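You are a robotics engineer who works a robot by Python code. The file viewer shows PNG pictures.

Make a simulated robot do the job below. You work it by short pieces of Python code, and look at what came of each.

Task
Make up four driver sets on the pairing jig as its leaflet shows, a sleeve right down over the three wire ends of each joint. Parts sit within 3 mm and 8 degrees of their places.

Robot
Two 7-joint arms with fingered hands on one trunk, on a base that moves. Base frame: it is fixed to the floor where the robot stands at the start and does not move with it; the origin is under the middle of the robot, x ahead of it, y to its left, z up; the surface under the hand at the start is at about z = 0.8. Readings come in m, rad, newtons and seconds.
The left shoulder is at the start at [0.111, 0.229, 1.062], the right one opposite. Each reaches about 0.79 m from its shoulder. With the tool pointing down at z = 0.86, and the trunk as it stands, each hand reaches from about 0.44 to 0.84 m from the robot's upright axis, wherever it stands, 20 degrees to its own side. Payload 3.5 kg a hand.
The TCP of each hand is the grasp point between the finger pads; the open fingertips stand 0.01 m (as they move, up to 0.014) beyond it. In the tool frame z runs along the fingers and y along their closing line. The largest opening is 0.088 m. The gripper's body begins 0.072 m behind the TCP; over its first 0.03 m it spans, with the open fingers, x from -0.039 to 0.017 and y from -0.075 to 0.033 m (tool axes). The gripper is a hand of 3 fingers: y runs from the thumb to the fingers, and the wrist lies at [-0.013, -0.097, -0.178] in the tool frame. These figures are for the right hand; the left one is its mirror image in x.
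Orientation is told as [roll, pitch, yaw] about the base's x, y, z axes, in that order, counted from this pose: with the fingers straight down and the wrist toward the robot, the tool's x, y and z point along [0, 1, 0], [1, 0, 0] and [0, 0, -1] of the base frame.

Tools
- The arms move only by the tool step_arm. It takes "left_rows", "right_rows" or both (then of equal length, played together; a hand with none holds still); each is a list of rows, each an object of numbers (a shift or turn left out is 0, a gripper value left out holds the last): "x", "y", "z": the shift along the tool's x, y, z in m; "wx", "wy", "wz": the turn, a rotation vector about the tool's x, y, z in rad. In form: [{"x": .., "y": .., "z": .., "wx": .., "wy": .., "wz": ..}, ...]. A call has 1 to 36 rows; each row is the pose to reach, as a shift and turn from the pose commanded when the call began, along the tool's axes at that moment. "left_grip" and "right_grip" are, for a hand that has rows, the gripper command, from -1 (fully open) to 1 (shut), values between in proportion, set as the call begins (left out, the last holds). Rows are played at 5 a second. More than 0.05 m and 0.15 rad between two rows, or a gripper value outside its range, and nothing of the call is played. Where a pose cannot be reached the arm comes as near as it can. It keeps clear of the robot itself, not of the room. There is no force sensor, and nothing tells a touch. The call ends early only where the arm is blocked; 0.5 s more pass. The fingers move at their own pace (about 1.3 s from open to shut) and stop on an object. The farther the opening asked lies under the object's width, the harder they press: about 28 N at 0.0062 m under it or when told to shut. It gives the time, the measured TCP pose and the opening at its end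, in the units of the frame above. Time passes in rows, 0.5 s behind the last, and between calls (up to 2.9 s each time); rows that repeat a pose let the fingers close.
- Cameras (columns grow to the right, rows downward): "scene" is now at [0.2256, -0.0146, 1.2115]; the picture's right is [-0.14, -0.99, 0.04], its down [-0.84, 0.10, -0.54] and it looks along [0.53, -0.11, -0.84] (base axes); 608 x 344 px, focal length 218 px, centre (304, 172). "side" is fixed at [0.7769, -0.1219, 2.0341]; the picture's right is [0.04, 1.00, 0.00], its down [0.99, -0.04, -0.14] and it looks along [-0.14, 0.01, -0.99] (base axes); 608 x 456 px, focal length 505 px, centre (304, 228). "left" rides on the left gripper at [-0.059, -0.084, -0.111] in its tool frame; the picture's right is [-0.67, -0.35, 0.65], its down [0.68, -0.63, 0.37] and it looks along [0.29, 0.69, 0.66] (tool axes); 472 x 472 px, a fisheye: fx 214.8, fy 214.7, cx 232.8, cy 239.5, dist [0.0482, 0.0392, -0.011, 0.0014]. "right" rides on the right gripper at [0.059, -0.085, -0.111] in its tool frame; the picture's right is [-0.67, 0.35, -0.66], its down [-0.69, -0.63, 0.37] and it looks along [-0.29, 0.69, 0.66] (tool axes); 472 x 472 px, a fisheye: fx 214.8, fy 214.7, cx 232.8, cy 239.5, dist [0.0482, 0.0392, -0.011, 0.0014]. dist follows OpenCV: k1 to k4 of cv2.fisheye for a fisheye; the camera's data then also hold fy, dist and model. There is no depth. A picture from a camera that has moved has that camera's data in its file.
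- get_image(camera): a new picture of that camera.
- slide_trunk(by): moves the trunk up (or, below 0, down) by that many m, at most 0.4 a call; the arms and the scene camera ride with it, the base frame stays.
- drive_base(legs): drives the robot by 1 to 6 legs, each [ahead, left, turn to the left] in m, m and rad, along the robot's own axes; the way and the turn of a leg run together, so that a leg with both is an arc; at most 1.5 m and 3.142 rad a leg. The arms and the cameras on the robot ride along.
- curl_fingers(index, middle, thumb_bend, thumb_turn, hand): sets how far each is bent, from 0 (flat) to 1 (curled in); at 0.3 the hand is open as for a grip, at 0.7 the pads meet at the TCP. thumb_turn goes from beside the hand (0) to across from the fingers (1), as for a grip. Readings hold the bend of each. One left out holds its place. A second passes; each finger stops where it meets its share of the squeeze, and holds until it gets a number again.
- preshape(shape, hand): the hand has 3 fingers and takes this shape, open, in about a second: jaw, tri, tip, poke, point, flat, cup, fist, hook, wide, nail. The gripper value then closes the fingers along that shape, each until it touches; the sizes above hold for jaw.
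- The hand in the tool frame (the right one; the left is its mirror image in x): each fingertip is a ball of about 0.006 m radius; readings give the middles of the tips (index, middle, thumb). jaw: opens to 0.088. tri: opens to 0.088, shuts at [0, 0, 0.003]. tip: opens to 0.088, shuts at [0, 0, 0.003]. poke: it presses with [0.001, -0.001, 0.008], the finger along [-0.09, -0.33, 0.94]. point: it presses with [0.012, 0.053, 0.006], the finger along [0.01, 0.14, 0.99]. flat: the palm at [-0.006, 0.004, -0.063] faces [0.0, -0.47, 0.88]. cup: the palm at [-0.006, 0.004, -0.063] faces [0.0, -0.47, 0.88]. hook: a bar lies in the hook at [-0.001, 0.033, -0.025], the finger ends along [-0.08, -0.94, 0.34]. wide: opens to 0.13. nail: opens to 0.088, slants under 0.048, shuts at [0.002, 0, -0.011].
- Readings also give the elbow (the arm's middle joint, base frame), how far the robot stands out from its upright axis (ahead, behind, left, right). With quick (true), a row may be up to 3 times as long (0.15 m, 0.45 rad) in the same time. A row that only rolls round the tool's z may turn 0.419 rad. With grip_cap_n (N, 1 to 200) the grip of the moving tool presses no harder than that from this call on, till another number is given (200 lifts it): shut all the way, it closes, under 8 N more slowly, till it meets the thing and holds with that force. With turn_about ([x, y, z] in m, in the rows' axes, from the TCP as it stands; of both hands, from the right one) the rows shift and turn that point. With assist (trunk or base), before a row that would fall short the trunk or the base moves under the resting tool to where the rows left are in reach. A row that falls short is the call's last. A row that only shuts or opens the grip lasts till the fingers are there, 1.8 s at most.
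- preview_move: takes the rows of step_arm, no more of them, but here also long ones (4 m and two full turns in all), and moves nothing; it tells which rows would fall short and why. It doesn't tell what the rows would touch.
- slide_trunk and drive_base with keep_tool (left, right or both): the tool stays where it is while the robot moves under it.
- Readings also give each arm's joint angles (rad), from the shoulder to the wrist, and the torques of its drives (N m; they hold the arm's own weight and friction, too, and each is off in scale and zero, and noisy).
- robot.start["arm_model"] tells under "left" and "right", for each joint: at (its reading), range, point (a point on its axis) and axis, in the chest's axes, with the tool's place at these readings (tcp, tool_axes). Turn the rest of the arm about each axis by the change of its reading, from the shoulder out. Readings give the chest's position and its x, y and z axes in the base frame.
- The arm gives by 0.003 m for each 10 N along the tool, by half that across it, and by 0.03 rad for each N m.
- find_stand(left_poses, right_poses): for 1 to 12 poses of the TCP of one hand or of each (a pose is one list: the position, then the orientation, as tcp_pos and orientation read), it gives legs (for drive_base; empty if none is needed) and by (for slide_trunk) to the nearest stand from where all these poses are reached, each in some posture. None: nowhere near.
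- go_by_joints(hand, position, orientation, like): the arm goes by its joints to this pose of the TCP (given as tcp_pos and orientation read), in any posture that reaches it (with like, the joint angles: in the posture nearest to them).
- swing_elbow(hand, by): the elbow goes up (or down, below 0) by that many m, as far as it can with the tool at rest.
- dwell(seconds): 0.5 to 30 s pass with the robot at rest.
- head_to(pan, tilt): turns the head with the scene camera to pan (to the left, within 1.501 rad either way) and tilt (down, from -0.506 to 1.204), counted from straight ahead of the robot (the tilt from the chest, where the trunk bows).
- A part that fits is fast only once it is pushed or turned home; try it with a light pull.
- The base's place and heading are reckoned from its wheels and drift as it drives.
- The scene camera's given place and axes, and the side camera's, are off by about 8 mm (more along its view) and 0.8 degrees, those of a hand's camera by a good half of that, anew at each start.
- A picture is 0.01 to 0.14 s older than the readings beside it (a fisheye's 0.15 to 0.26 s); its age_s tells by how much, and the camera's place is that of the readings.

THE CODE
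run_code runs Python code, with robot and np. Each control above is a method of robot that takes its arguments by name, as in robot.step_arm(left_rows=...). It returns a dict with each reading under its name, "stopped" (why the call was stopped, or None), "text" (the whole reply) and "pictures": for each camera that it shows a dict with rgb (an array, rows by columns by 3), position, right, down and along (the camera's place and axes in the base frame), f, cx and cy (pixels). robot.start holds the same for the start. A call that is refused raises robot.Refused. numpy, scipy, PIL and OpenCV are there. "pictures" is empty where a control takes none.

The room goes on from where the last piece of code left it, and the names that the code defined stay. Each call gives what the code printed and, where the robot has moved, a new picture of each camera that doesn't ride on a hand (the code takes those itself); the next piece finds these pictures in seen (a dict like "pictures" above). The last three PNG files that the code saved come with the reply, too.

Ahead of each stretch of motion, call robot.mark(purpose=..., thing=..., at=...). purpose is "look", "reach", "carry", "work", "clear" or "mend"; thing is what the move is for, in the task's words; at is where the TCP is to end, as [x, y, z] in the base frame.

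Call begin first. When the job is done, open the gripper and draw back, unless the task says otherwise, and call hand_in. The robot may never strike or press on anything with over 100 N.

Request:
begin()

```text
The code runs in /workdir/runs/start0.
t: 0.0
left_tcp_pos: [0.4589, 0.048, 1.0888]
left_orientation: [0.003, 0.0, -0.001]
left_opening: 0.0876
left_shape: jaw
left_bend: [0.3, 0.3, 0.3, 0.97]
left_fingertips: [[-0.0055, 0.0489, 0.0022], [0.0087, 0.05, 0.003], [-0.0003, -0.0503, 0.0015]]
left_joint angles: [2.758, 1.037, -1.74, 2.009, 2.244, -1.574, 1.95]
left_joint torques: [9.35, 1.29, 3.75, -3.8, -0.32, -0.19, -0.03]
left_elbow: [0.2795, 0.3383, 1.2916]
right_tcp_pos: [0.4083, -0.4016, 1.137]
right_orientation: [0.002, 0.002, -0.001]
right_opening: 0.0876
right_shape: jaw
right_bend: [0.3, 0.3, 0.3, 0.97]
right_fingertips: [[0.0048, 0.0496, 0.0021], [-0.0091, 0.0497, 0.0038], [0.0001, -0.0506, 0.0016]]
right_joint angles: [1.044, 2.532, -0.44, 1.909, 2.719, -1.316, 0.543]
right_joint torques: [2.25, 7.52, 4.53, -5.69, 0.01, 0.23, 0.06]
right_elbow: [0.0268, -0.4375, 1.2422]
trunk travel left (down, up): [-0.125, 0.33]
robot x, y, heading: [-0.004, -0.0001, -0.001]
stands out: [0.522, 0.238, 0.4, 0.51]
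chest position: [0.0592, -0.0, 1.0383]
chest axes: [[0.9587, 0.0003, -0.2843], [0.0, 1.0, 0.001], [0.2843, -0.0009, 0.9587]]
head pan, tilt: [-0.147, 0.712]
at 0 s; pictures: scene, side
```

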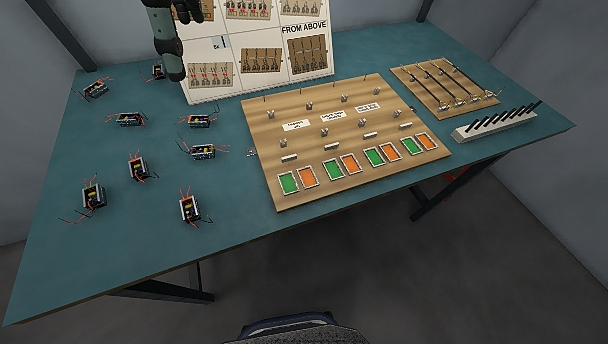

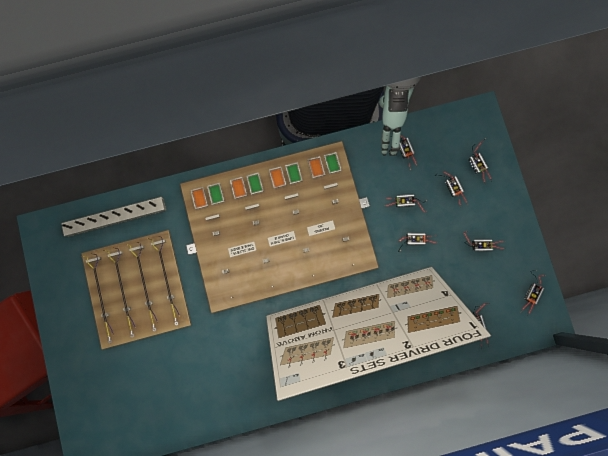

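```python
import numpy as np, cv2, os
from PIL import Image
print(robot.start.keys())
P=robot.start['pictures']
for k,v in P.items():
    print(k,{a:b for a,b in v.items() if a!='rgb'})
def save(img,name,scale=1,crop=None):
    a=img
    if crop: a=a[crop[1]:crop[3],crop[0]:crop[2]]
    if scale!=1: a=cv2.resize(a,None,fx=scale,fy=scale,interpolation=cv2.INTER_CUBIC)
    Image.fromarray(a).save(name)
l=robot.get_image(camera='left'); r=robot.get_image(camera='right')
print(l.keys())
print(l['text'])
save(P['side']['rgb'],'side_leaf.png',5,(255,255,505,410))
save(l['pictures']['left']['rgb'],'l.png',2)
save(r['pictures']['right']['rgb'],'r.png',2)
print(robot.start['arm_model'])
```

```text
dict_keys(['stopped', 'text', 't', 'left_tcp_pos', 'left_orientation', 'left_opening', 'left_shape', 'left_bend', 'left_fingertips', 'left_joint angles', 'left_joint torques', 'left_elbow', 'right_tcp_pos', 'right_orientation', 'right_opening', 'right_shape', 'right_bend', 'right_fingertips', 'right_joint angles', 'right_joint torques', 'right_elbow', 'trunk travel left (down, up)', 'robot x, y, heading', 'stands out', 'chest position', 'chest axes', 'head pan, tilt', 'pictures', 'arm_model'])
scene {'position': array([ 0.2256, -0.0146,  1.2115]), 'right': array([-0.1398, -0.9894,  0.0405]), 'down': array([-0.8351,  0.0958, -0.5417]), 'along': array([ 0.532 , -0.1095, -0.8396]), 'f': 217.8, 'cx': 304.0, 'cy': 172.0, 'age_s': 0.03}
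right {'position': array([ 0.322 , -0.3423,  1.2484]), 'right': array([ 0.3472, -0.671 ,  0.6552]), 'down': array([-0.6299, -0.6844, -0.3672]), 'along': array([ 0.6947, -0.2852, -0.6603]), 'f': 214.8, 'cx': 232.8, 'cy': 239.5, 'fy': 214.7, 'dist': array([ 0.0482,  0.0392, -0.011 ,  0.0014]), 'model': 'fisheye', 'age_s': 0.226}
left {'position': array([ 0.3743, -0.0108,  1.2   ]), 'right': array([-0.3477, -0.6711, -0.6548]), 'down': array([-0.6313,  0.6839, -0.3657]), 'along': array([ 0.6932,  0.2862, -0.6615]), 'f': 214.8, 'cx': 232.8, 'cy': 239.5, 'fy': 214.7, 'dist': array([ 0.0482,  0.0392, -0.011 ,  0.0014]), 'model': 'fisheye', 'age_s': 0.225}
side {'position': array([ 0.7769, -0.1219,  2.0341]), 'right': array([0.0407, 0.9992, 0.    ]), 'down': array([ 0.9897, -0.0403, -0.1373]), 'along': array([-0.1372,  0.0056, -0.9905]), 'f': 504.9, 'cx': 304.0, 'cy': 228.0, 'age_s': 0.09}
dict_keys(['stopped', 'text', 'taken', 'pictures'])
taken
{'left': {'at': [2.75849, 1.03725, -1.74027, 2.00835, 2.24414, -1.57464, 1.95023], 'range': [[-1.15192, 2.96706], [-0.40143, 2.56563], [-2.56563, 2.56563], [0.03491, 2.51327], [-2.86234, 2.86234], [-2.86234, 2.86234], [-3.00197, 3.00197]], 'point': [[0.0367, 0.174, 0.0004], [0.044, 0.2301, 0.037], [0.0688, 0.2698, 0.1143], [0.1383, 0.3378, 0.3035], [0.1731, 0.2504, 0.3225], [0.2215, 0.0628, 0.3072], [0.2658, 0.0628, 0.2746]], 'axis': [[0.0006, -0.9556, -0.2946], [-0.9286, -0.1099, 0.3545], [-0.2743, -0.44, -0.8551], [0.8731, 0.2587, -0.4132], [-0.2488, 0.9654, 0.0787], [-0.8797, 0.3201, -0.3516], [-0.8054, 0.0002, 0.5928]], 'slides': [False, False, False, False, False, False, False], 'tcp': [0.3652, 0.05, 0.1646], 'tool_axes': [[-0.0004, 1.0, -0.0009], [0.9581, 0.0006, 0.2864], [0.2864, -0.0008, -0.9581]]}, 'right': {'at': [1.04301, 2.5323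, -0.43912, 1.90956, 2.71887, -1.31598, 0.54315], 'range': [[-1.15192, 2.96706], [-0.40143, 2.56563], [-2.56563, 2.56563], [0.03491, 2.51327], [-2.86234, 2.86234], [-2.86234, 2.86234], [-3.00197, 3.00197]], 'point': [[0.0366, -0.172, 0.0007], [0.0537, -0.2365, 0.0102], [0.0056, -0.2963, 0.0579], [-0.0851, -0.4377, 0.1884], [-0.0122, -0.4421, 0.2505], [0.1586, -0.4118, 0.3383], [0.2029, -0.4118, 0.3057]], 'axis': [[-0.0012, -0.9551, 0.2964], [-0.5011, -0.256, -0.8266], [-0.5325, -0.6618, 0.5277], [-0.4044, 0.7466, 0.5283], [0.8783, 0.1559, 0.452], [0.668, -0.7414, 0.0643], [0.8052, -0.0005, -0.593]], 'slides': [False, False, False, False, False, False, False], 'tcp': [0.3023, -0.3992, 0.1957], 'tool_axes': [[0.0001, 1.0, -0.0007], [0.9582, 0.0001, 0.2862], [0.2862, -0.0007, -0.9582]]}}
at 0 s; pictures: side_leaf.png, l.png, r.png
```

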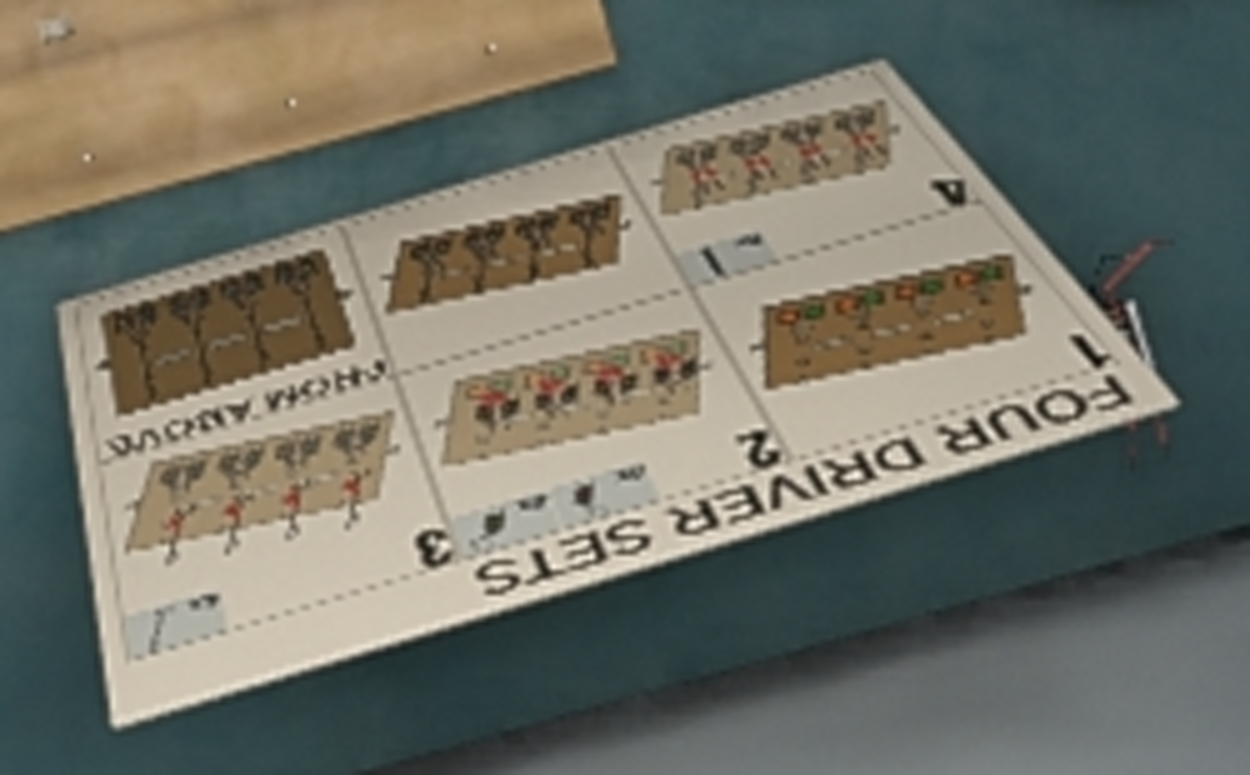

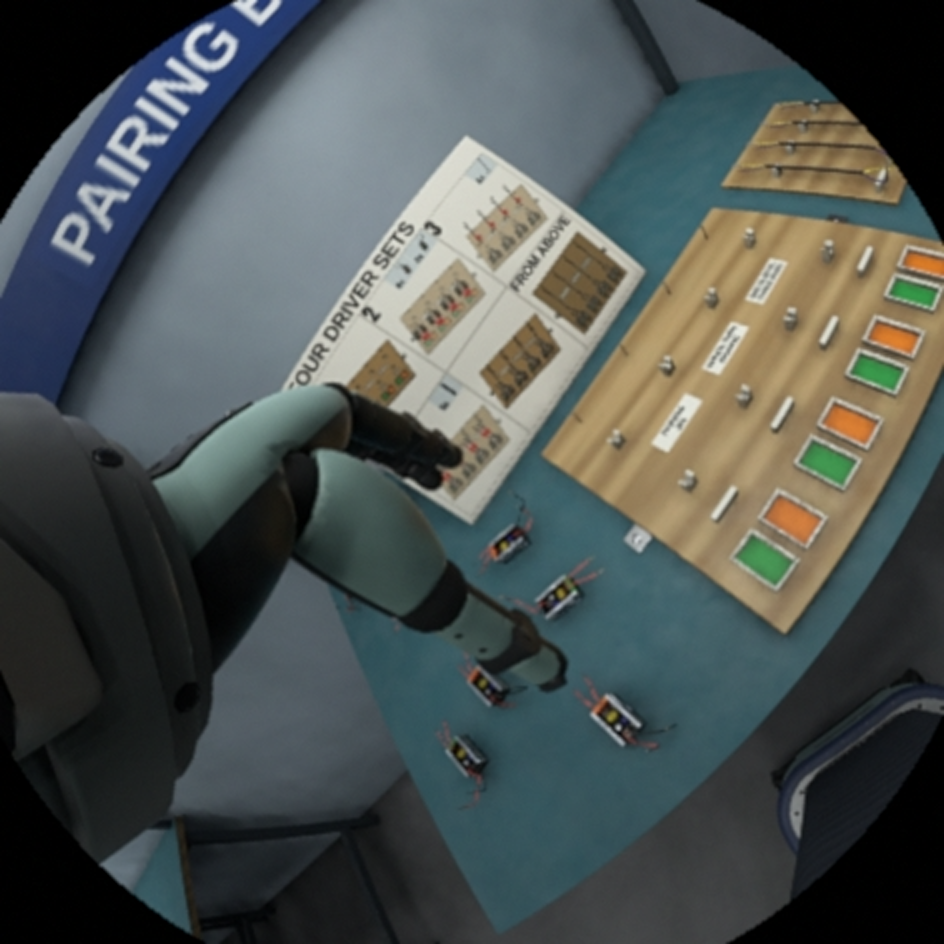

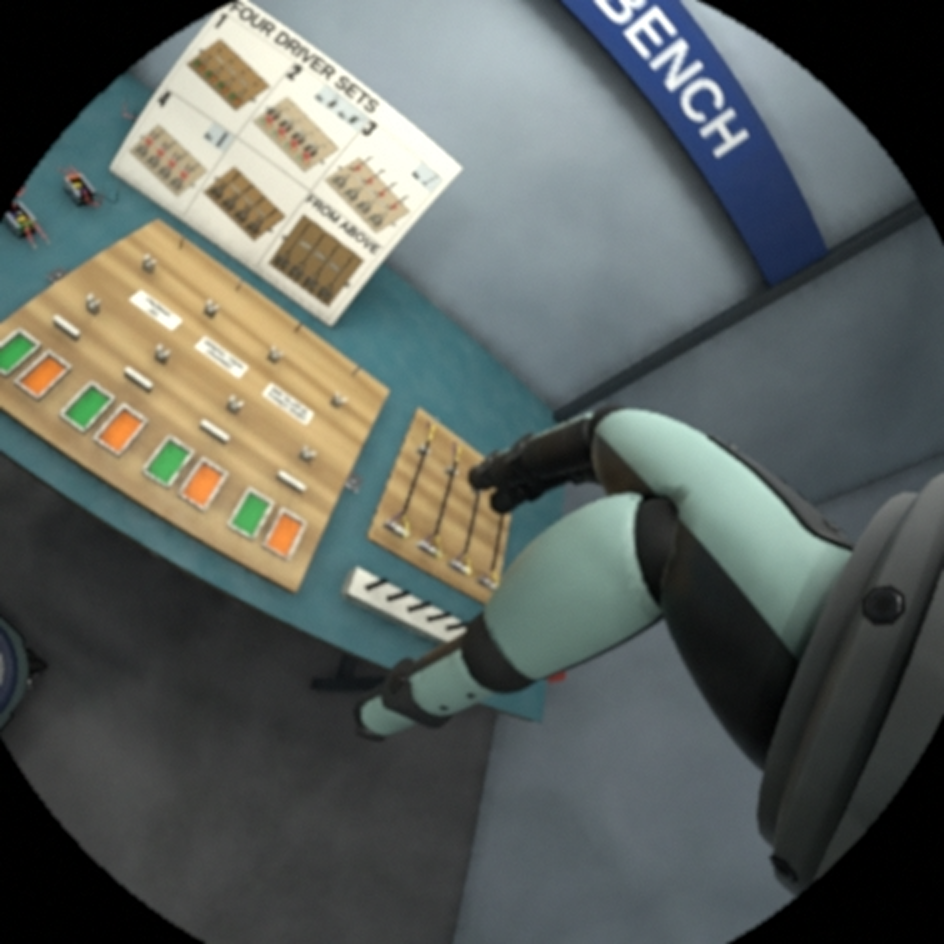

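```python
save(P['scene']['rgb'],'a.png',6,(165,0,345,110))
save(P['scene']['rgb'],'b.png',5,(235,55,560,220))
save(P['scene']['rgb'],'c.png',6,(50,55,250,235))
```

```text
at 0 s; pictures: a.png, b.png, c.png
```

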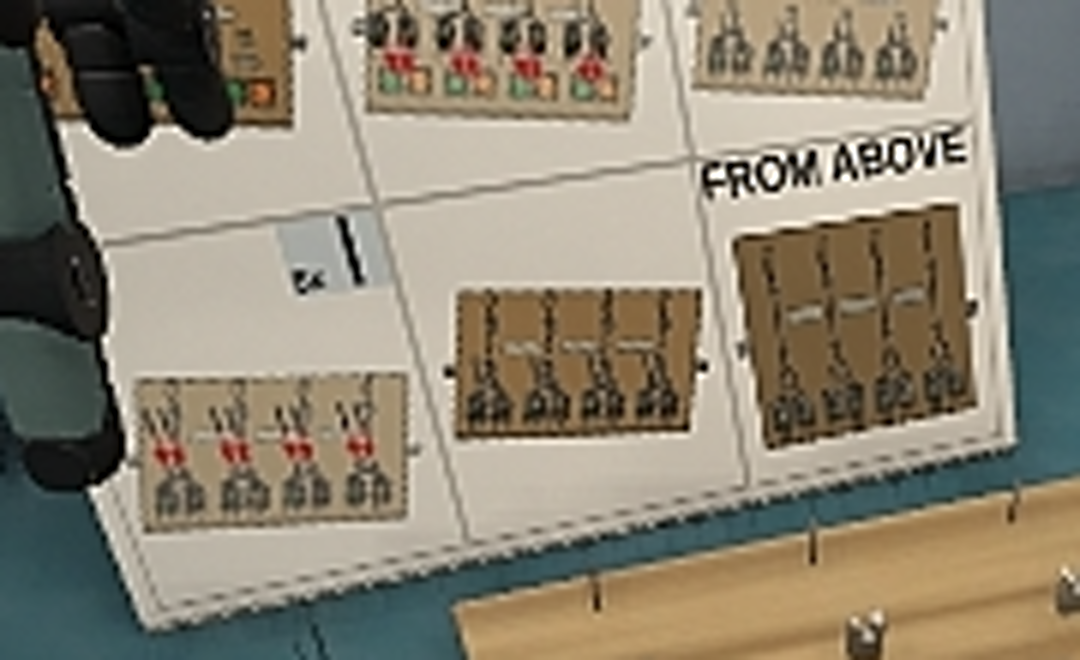

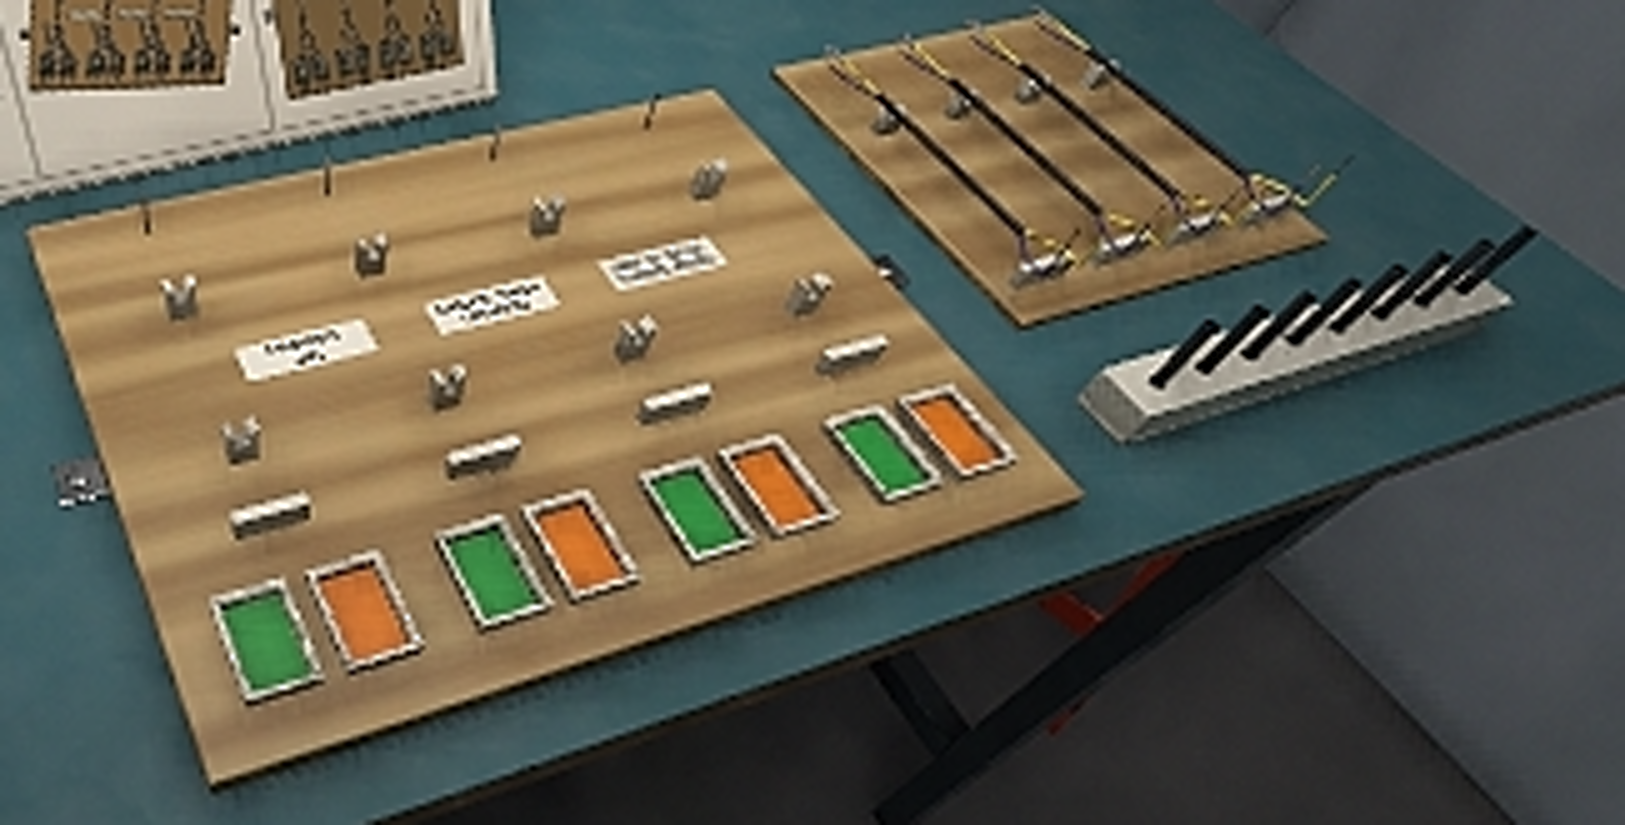

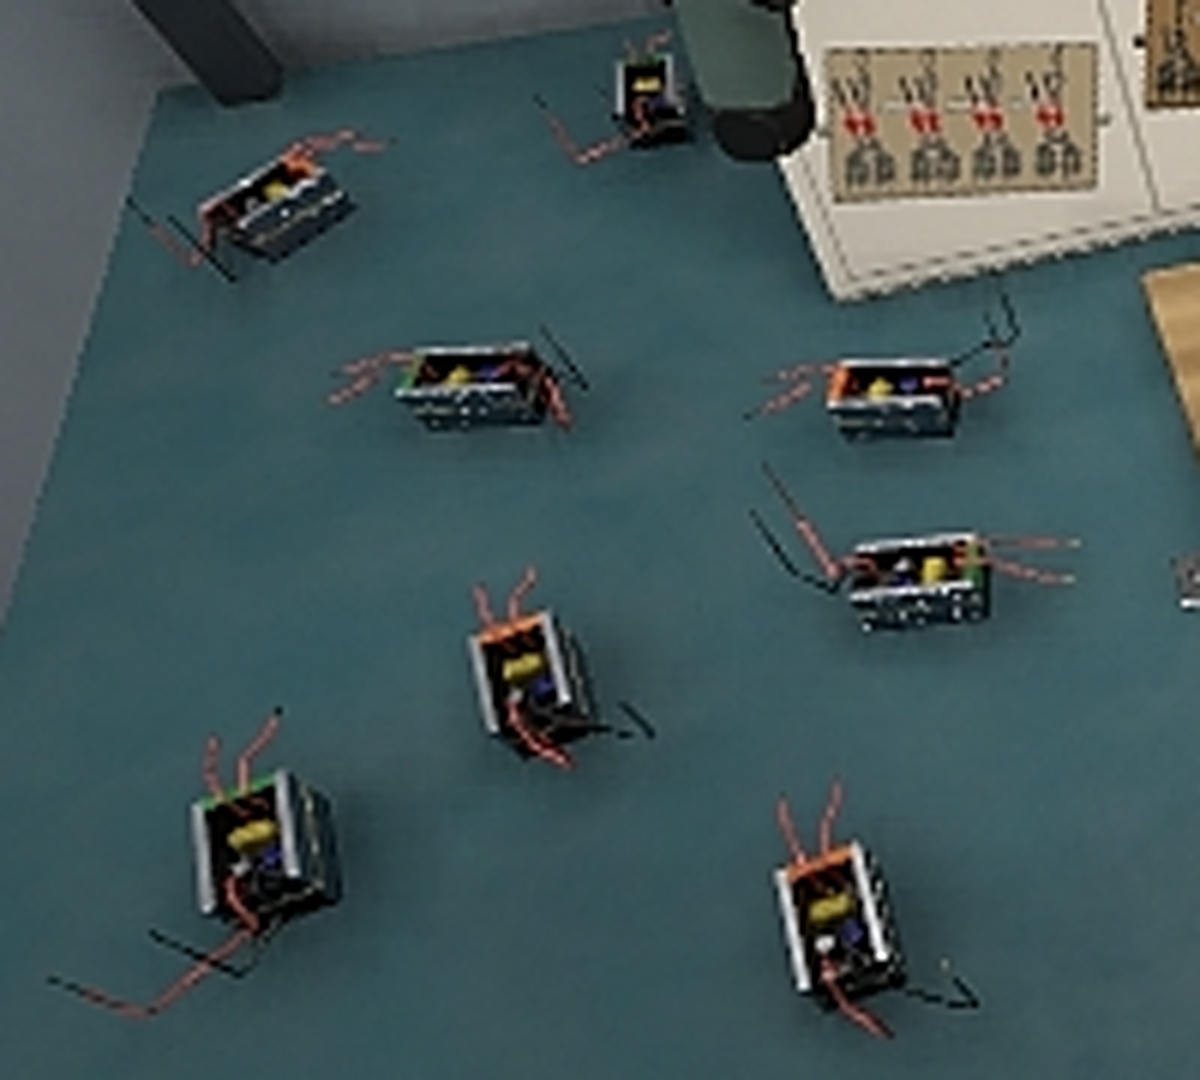

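```python
save(P['side']['rgb'],'a.png',6,(170,130,390,320))
save(P['side']['rgb'],'b.png',7,(50,185,200,355))
save(P['side']['rgb'],'c.png',6,(370,120,570,335))
```

```text
at 0 s; pictures: a.png, b.png, c.png
```

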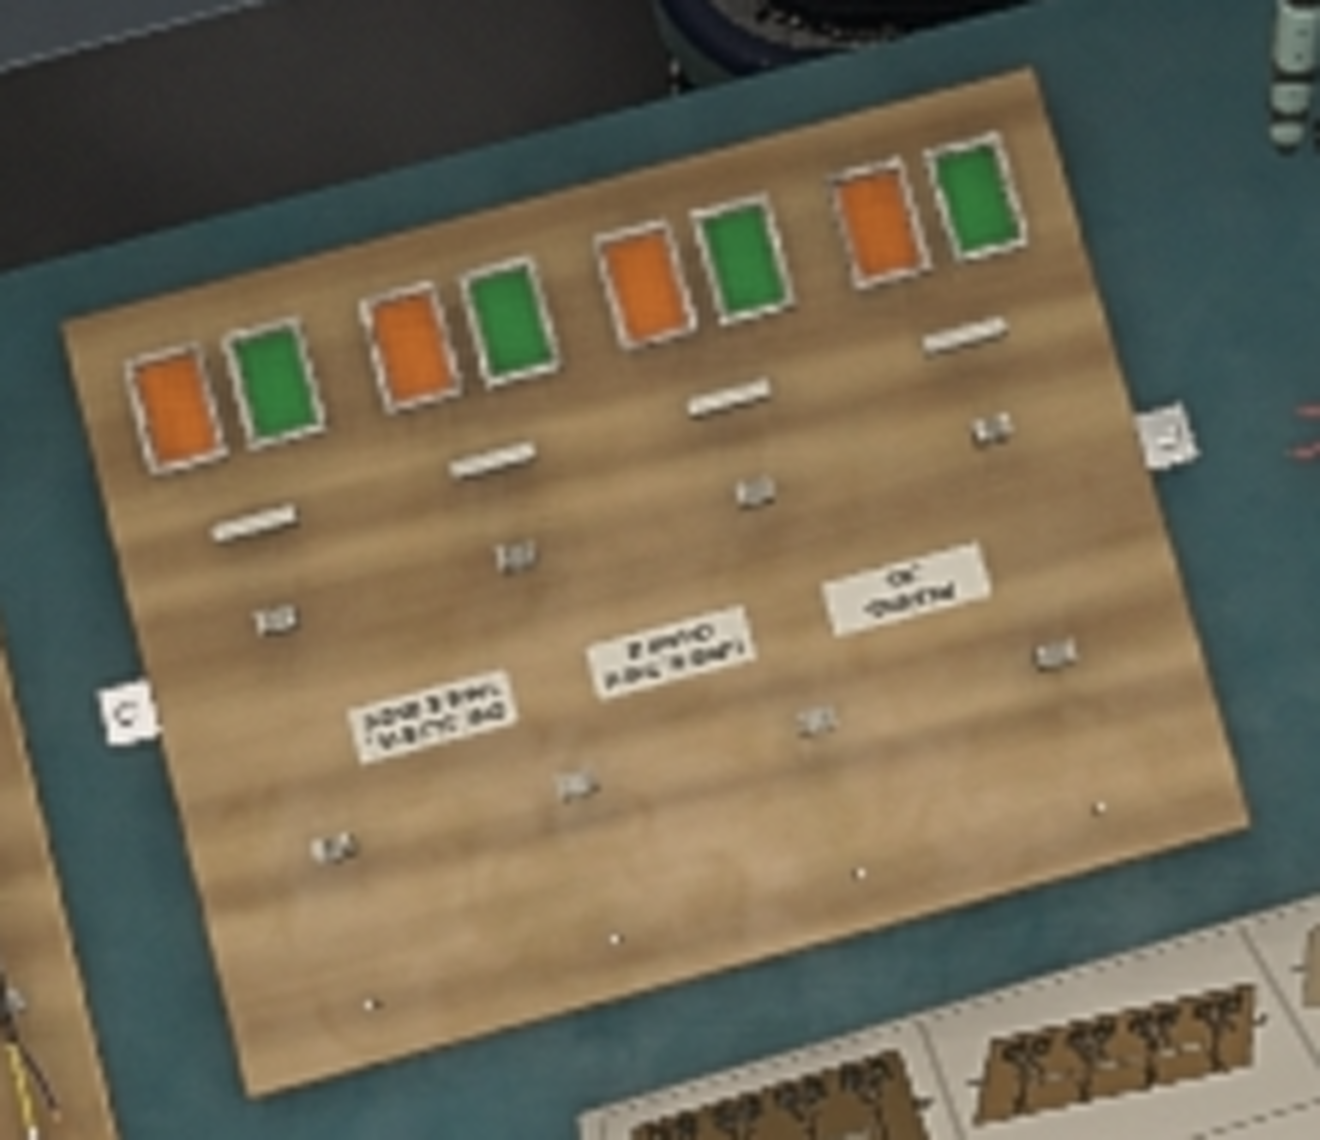

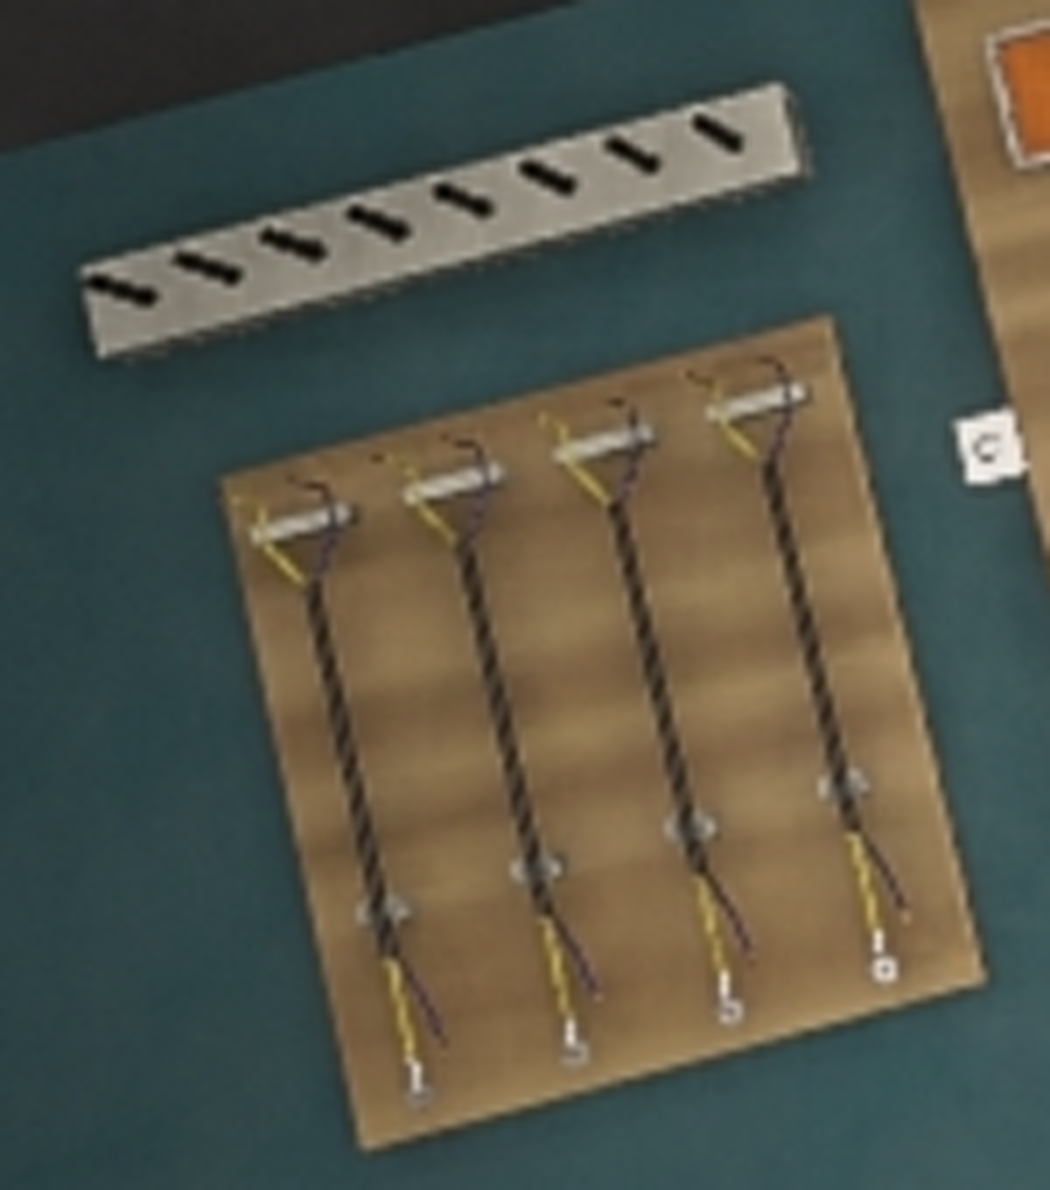

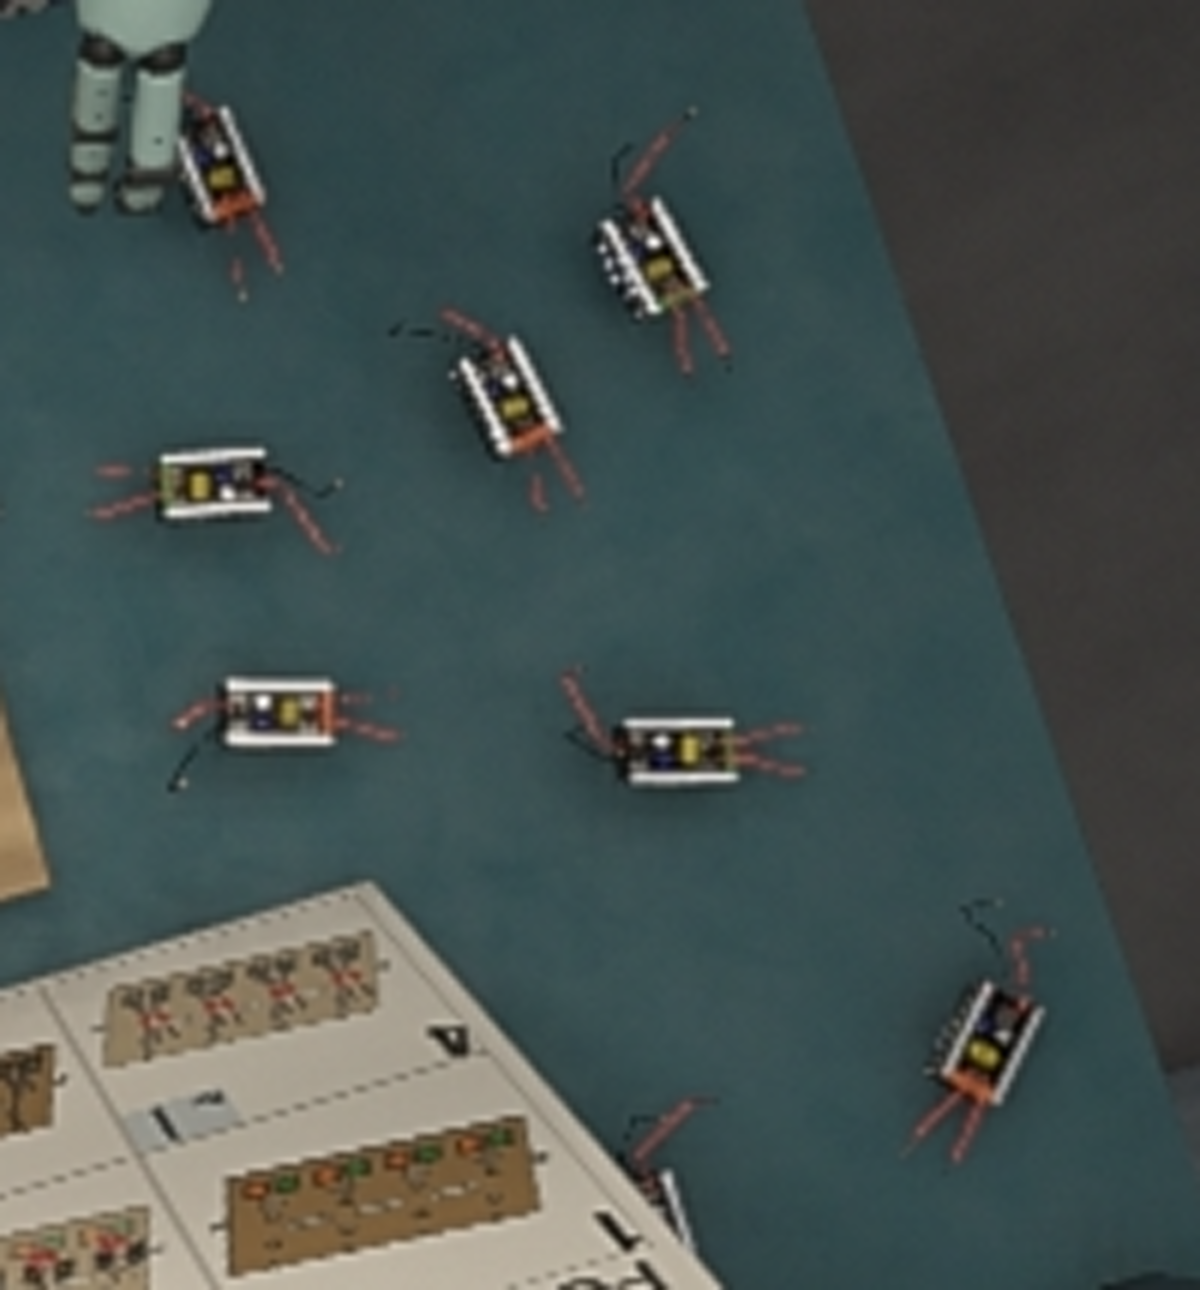

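```python
from scipy.spatial.transform import Rotation as Rot
from scipy.optimize import least_squares
np.set_printoptions(precision=4,suppress=True,linewidth=160)
def camR(c):
    R=np.array([c['right'],c['down'],c['along']],float).T
    u,s,vt=np.linalg.svd(R); return u@vt
def proj(c,X):
    X=np.asarray(X,float); p=(X-c['position'])@camR(c)
    if c.get('model')=='fisheye':
        r=np.hypot(p[...,0],p[...,1]); th=np.arctan2(r,p[...,2]); k=c['dist']
        td=th*(1+k[0]*th**2+k[1]*th**4+k[2]*th**6+k[3]*th**8)
        s=td/np.maximum(r,1e-12)
        return np.stack([c['f']*p[...,0]*s+c['cx'],c['fy']*p[...,1]*s+c['cy']],-1)
    return np.stack([c['f']*p[...,0]/p[...,2]+c['cx'],c['f']*p[...,1]/p[...,2]+c['cy']],-1)
def ray(c,uv):
    uv=np.asarray(uv,float)
    x=(uv[...,0]-c['cx'])/c['f']; y=(uv[...,1]-c['cy'])/c.get('fy',c['f'])
    if c.get('model')=='fisheye':
        td=np.hypot(x,y); th=td.copy(); k=c['dist']
        for i in range(20):
            f=th*(1+k[0]*th**2+k[1]*th**4+k[2]*th**6+k[3]*th**8)-td
            th=th-f/(1+3*k[0]*th**2+5*k[1]*th**4+7*k[2]*th**6+9*k[3]*th**8)
        s=np.sin(th)/np.maximum(td,1e-12)
        d=np.stack([x*s,y*s,np.cos(th)],-1)
    else:
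        d=np.stack([x,y,np.ones_like(x)],-1); d/=np.linalg.norm(d,axis=-1,keepdims=True)
    return d@camR(c).T
def onz(c,uv,z):
    d=ray(c,uv); t=(z-c['position'][2])/d[...,2]
    return c['position']+d*t[...,None]
def tri(obs):
    A=np.zeros((3,3));b=np.zeros(3)
    for c,uv in obs:
        d=ray(c,uv);M=np.eye(3)-np.outer(d,d);A+=M;b+=M@c['position']
    X=np.linalg.solve(A,b)
    return X,[np.round(proj(c,X)-uv,1) for c,uv in obs]
# pixel convention: continuous coords, pixel i covers [i,i+1) 
def remap(c,X,interp=cv2.INTER_CUBIC):
    uv=proj(c,X).astype(np.float32)-0.5
    return cv2.remap(c['rgb'],uv[...,0],uv[...,1],interp)
def planeview(c,o,ex,ey,w,h,res):
    i,j=np.meshgrid((np.arange(int(w/res))+.5)*res,(np.arange(int(h/res))+.5)*res)
    X=np.asarray(o)+i[...,None]*np.asarray(ex)+j[...,None]*np.asarray(ey)
    return remap(c,X)
S0=P['scene'];D0=P['side'];L0=P['left'];R0=P['right']
# jig corners: near-left, near-right, far-right, far-left
sc=[(235+212/5,55+782/5),(235+1083/5,55+492/5),(235+712/5,55+89/5),(235+27/5,55+229/5)]
sd=[(170+1032/6,130+66/6),(170+63/6,130+323/6),(170+249/6,130+1098/6),(170+1250/6,130+825/6)]
lf=[(787/2,632/2),None,(711/2,208/2),(542/2,454/2)]
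rt=[None,(296/2,590/2),(389/2,390/2),(160/2,219/2)]
for i in range(4):
    o=[(S0,sc[i]),(D0,sd[i])]
    if lf[i]:o.append((L0,lf[i]))
    if rt[i]:o.append((R0,rt[i]))
    print(tri(o))
print(onz(D0,np.array(sd),0.81)); print(onz(S0,np.array(sc),0.81))
img=planeview(D0,(1.05,0.6,0.8),(0,-1,0),(-1,0,0),1.45,0.85,0.001)
for x in np.arange(0.2,1.05,0.1):
    y=int((1.05-x)*1000); cv2.line(img,(0,y),(20,y),(255,255,0)); cv2.putText(img,'%.1f'%x,(22,y+4),0,0.4,(255,255,0))
for yy in np.arange(-0.8,0.6,0.1):
    x=int((0.6-yy)*1000); cv2.line(img,(x,0),(x,20),(255,255,0)); cv2.putText(img,'%.1f'%yy,(x-10,32),0,0.4,(255,255,0))
save(img,'top.png')
```

```text
(array([ 0.3955, -0.0111,  0.8175]), [array([ 4.3, -2.2]), array([0.2, 0.8]), array([-2. ,  5.8])])
(array([ 0.4837, -0.419 ,  0.8156]), [array([-0.2,  1.7]), array([-1.7, -0.8]), array([ 0.2, -2.9])])
(array([ 0.8052, -0.3463,  0.8144]), [array([0.8, 2.6]), array([-1.1,  0.9]), array([ 0.8, -0.3]), array([-0. , -3.4])])
(array([0.7144, 0.0596, 0.8136]), [array([4.9, 2.2]), array([-0.2,  1.3]), array([-1.8,  2. ]), array([-0.7, -3. ])])
[[ 0.3912 -0.0108  0.81  ]
 [ 0.4845 -0.4162  0.81  ]
 [ 0.8034 -0.3444  0.81  ]
 [ 0.7112  0.0609  0.81  ]]
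[[ 0.3952 -0.0024  0.81  ]
 [ 0.4922 -0.4278  0.81  ]
 [ 0.8254 -0.3519  0.81  ]
 [ 0.7292  0.0736  0.81  ]]
at 0 s; pictures: top.png
```

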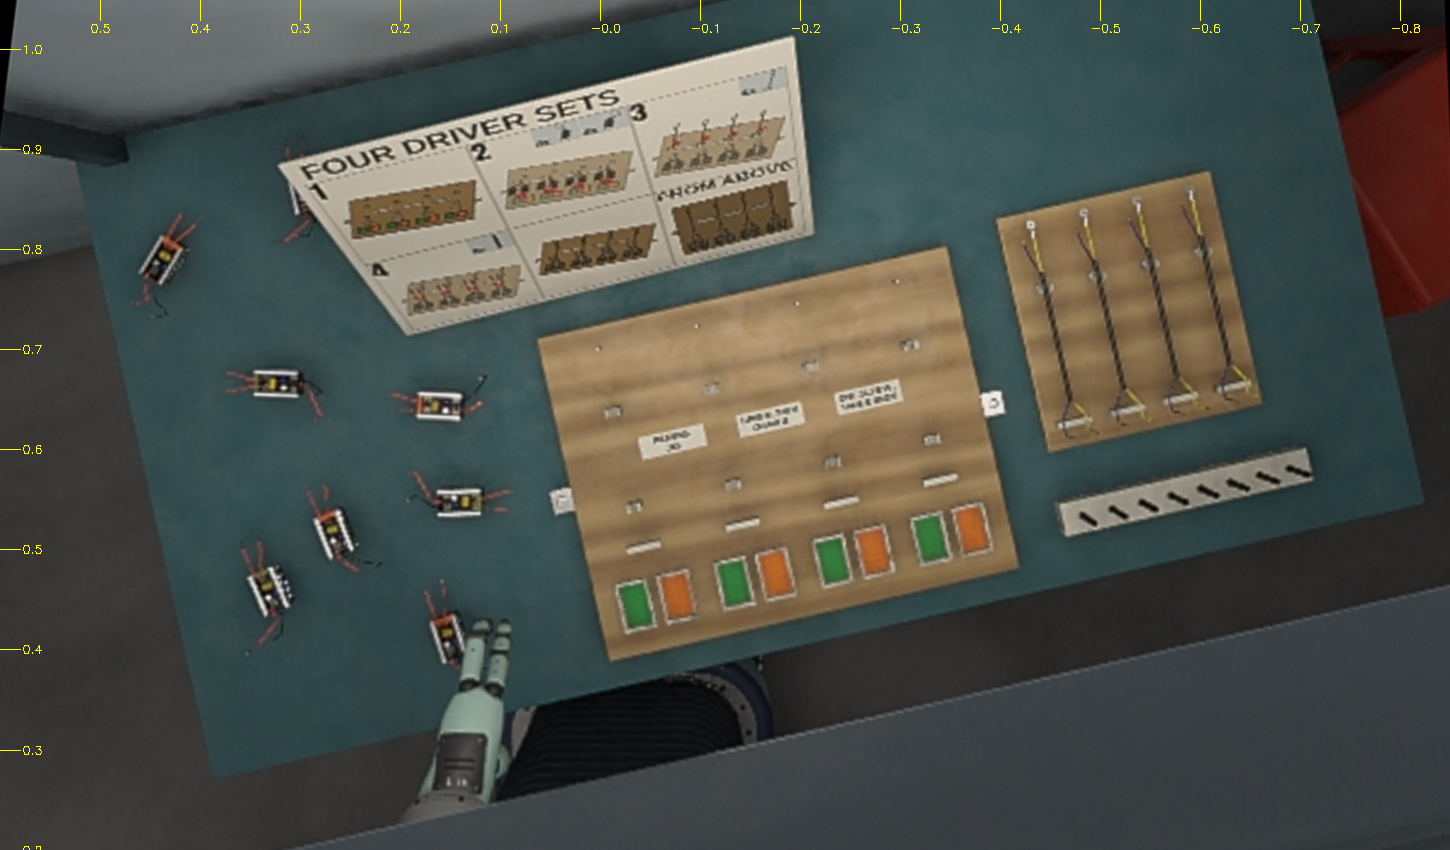

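```python
# leaflet corners: bottom-left, bottom-right, top-right, top-left
lc={'D':[(255+883/5,255+58/5),(255+57/5,255+302/5),(255+113/5,255+729/5),(255+1183/5,255+405/5)],
    'L':[(472/2,523/2),(645/2,270/2),(468/2,136/2),None],
    'R':[(109/2,169/2),(333/2,325/2),(463/2,168/2),None],
    'S':[(165+147/6,630/6),(165+1016/6,442/6),None,None]}
cams={'D':D0,'L':L0,'R':R0,'S':S0}
LC=[]
for i in range(3):
    X,e=tri([(cams[k],lc[k][i]) for k in cams if lc[k][i]]);print(X,e);LC.append(X)
LC.append(LC[0]+LC[2]-LC[1]);LC=np.array(LC);print(LC,proj(D0,LC[3]),lc['D'][3])
ex=LC[1]-LC[0];w=np.linalg.norm(ex);ex/=w;ey=LC[1]-LC[2];h=np.linalg.norm(ey);ey/=h
print(w,h,ex,ey)
for k in 'DRS':
    save(planeview(cams[k],LC[3],ex,ey,w,h,0.00033),k+'.png')
```

```text
[0.7167 0.19   0.8077] [array([-0.2,  1.1]), array([-2. ,  2.9]), array([-0., -3.]), array([6.2, 2.3])]
[ 0.8174 -0.2156  0.8112] [array([-0.9,  1.3]), array([-0.1, -0. ]), array([-0.8, -3.1]), array([2. , 2.3])]
[ 0.965  -0.1823  1.0598] [array([-1.9,  0.6]), array([-0.6, -0.3]), array([-1.4, -0.3])]
[[ 0.7167  0.19    0.8077]
 [ 0.8174 -0.2156  0.8112]
 [ 0.965  -0.1823  1.0598]
 [ 0.8644  0.2232  1.0564]] [487.5403 336.9982] (491.6, 336.0)
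0.4178559450708191 0.29109163339636085 [ 0.241  -0.9705  0.0083] [-0.5074 -0.1143 -0.8541]
at 0 s; pictures: D.png, R.png, S.png
```

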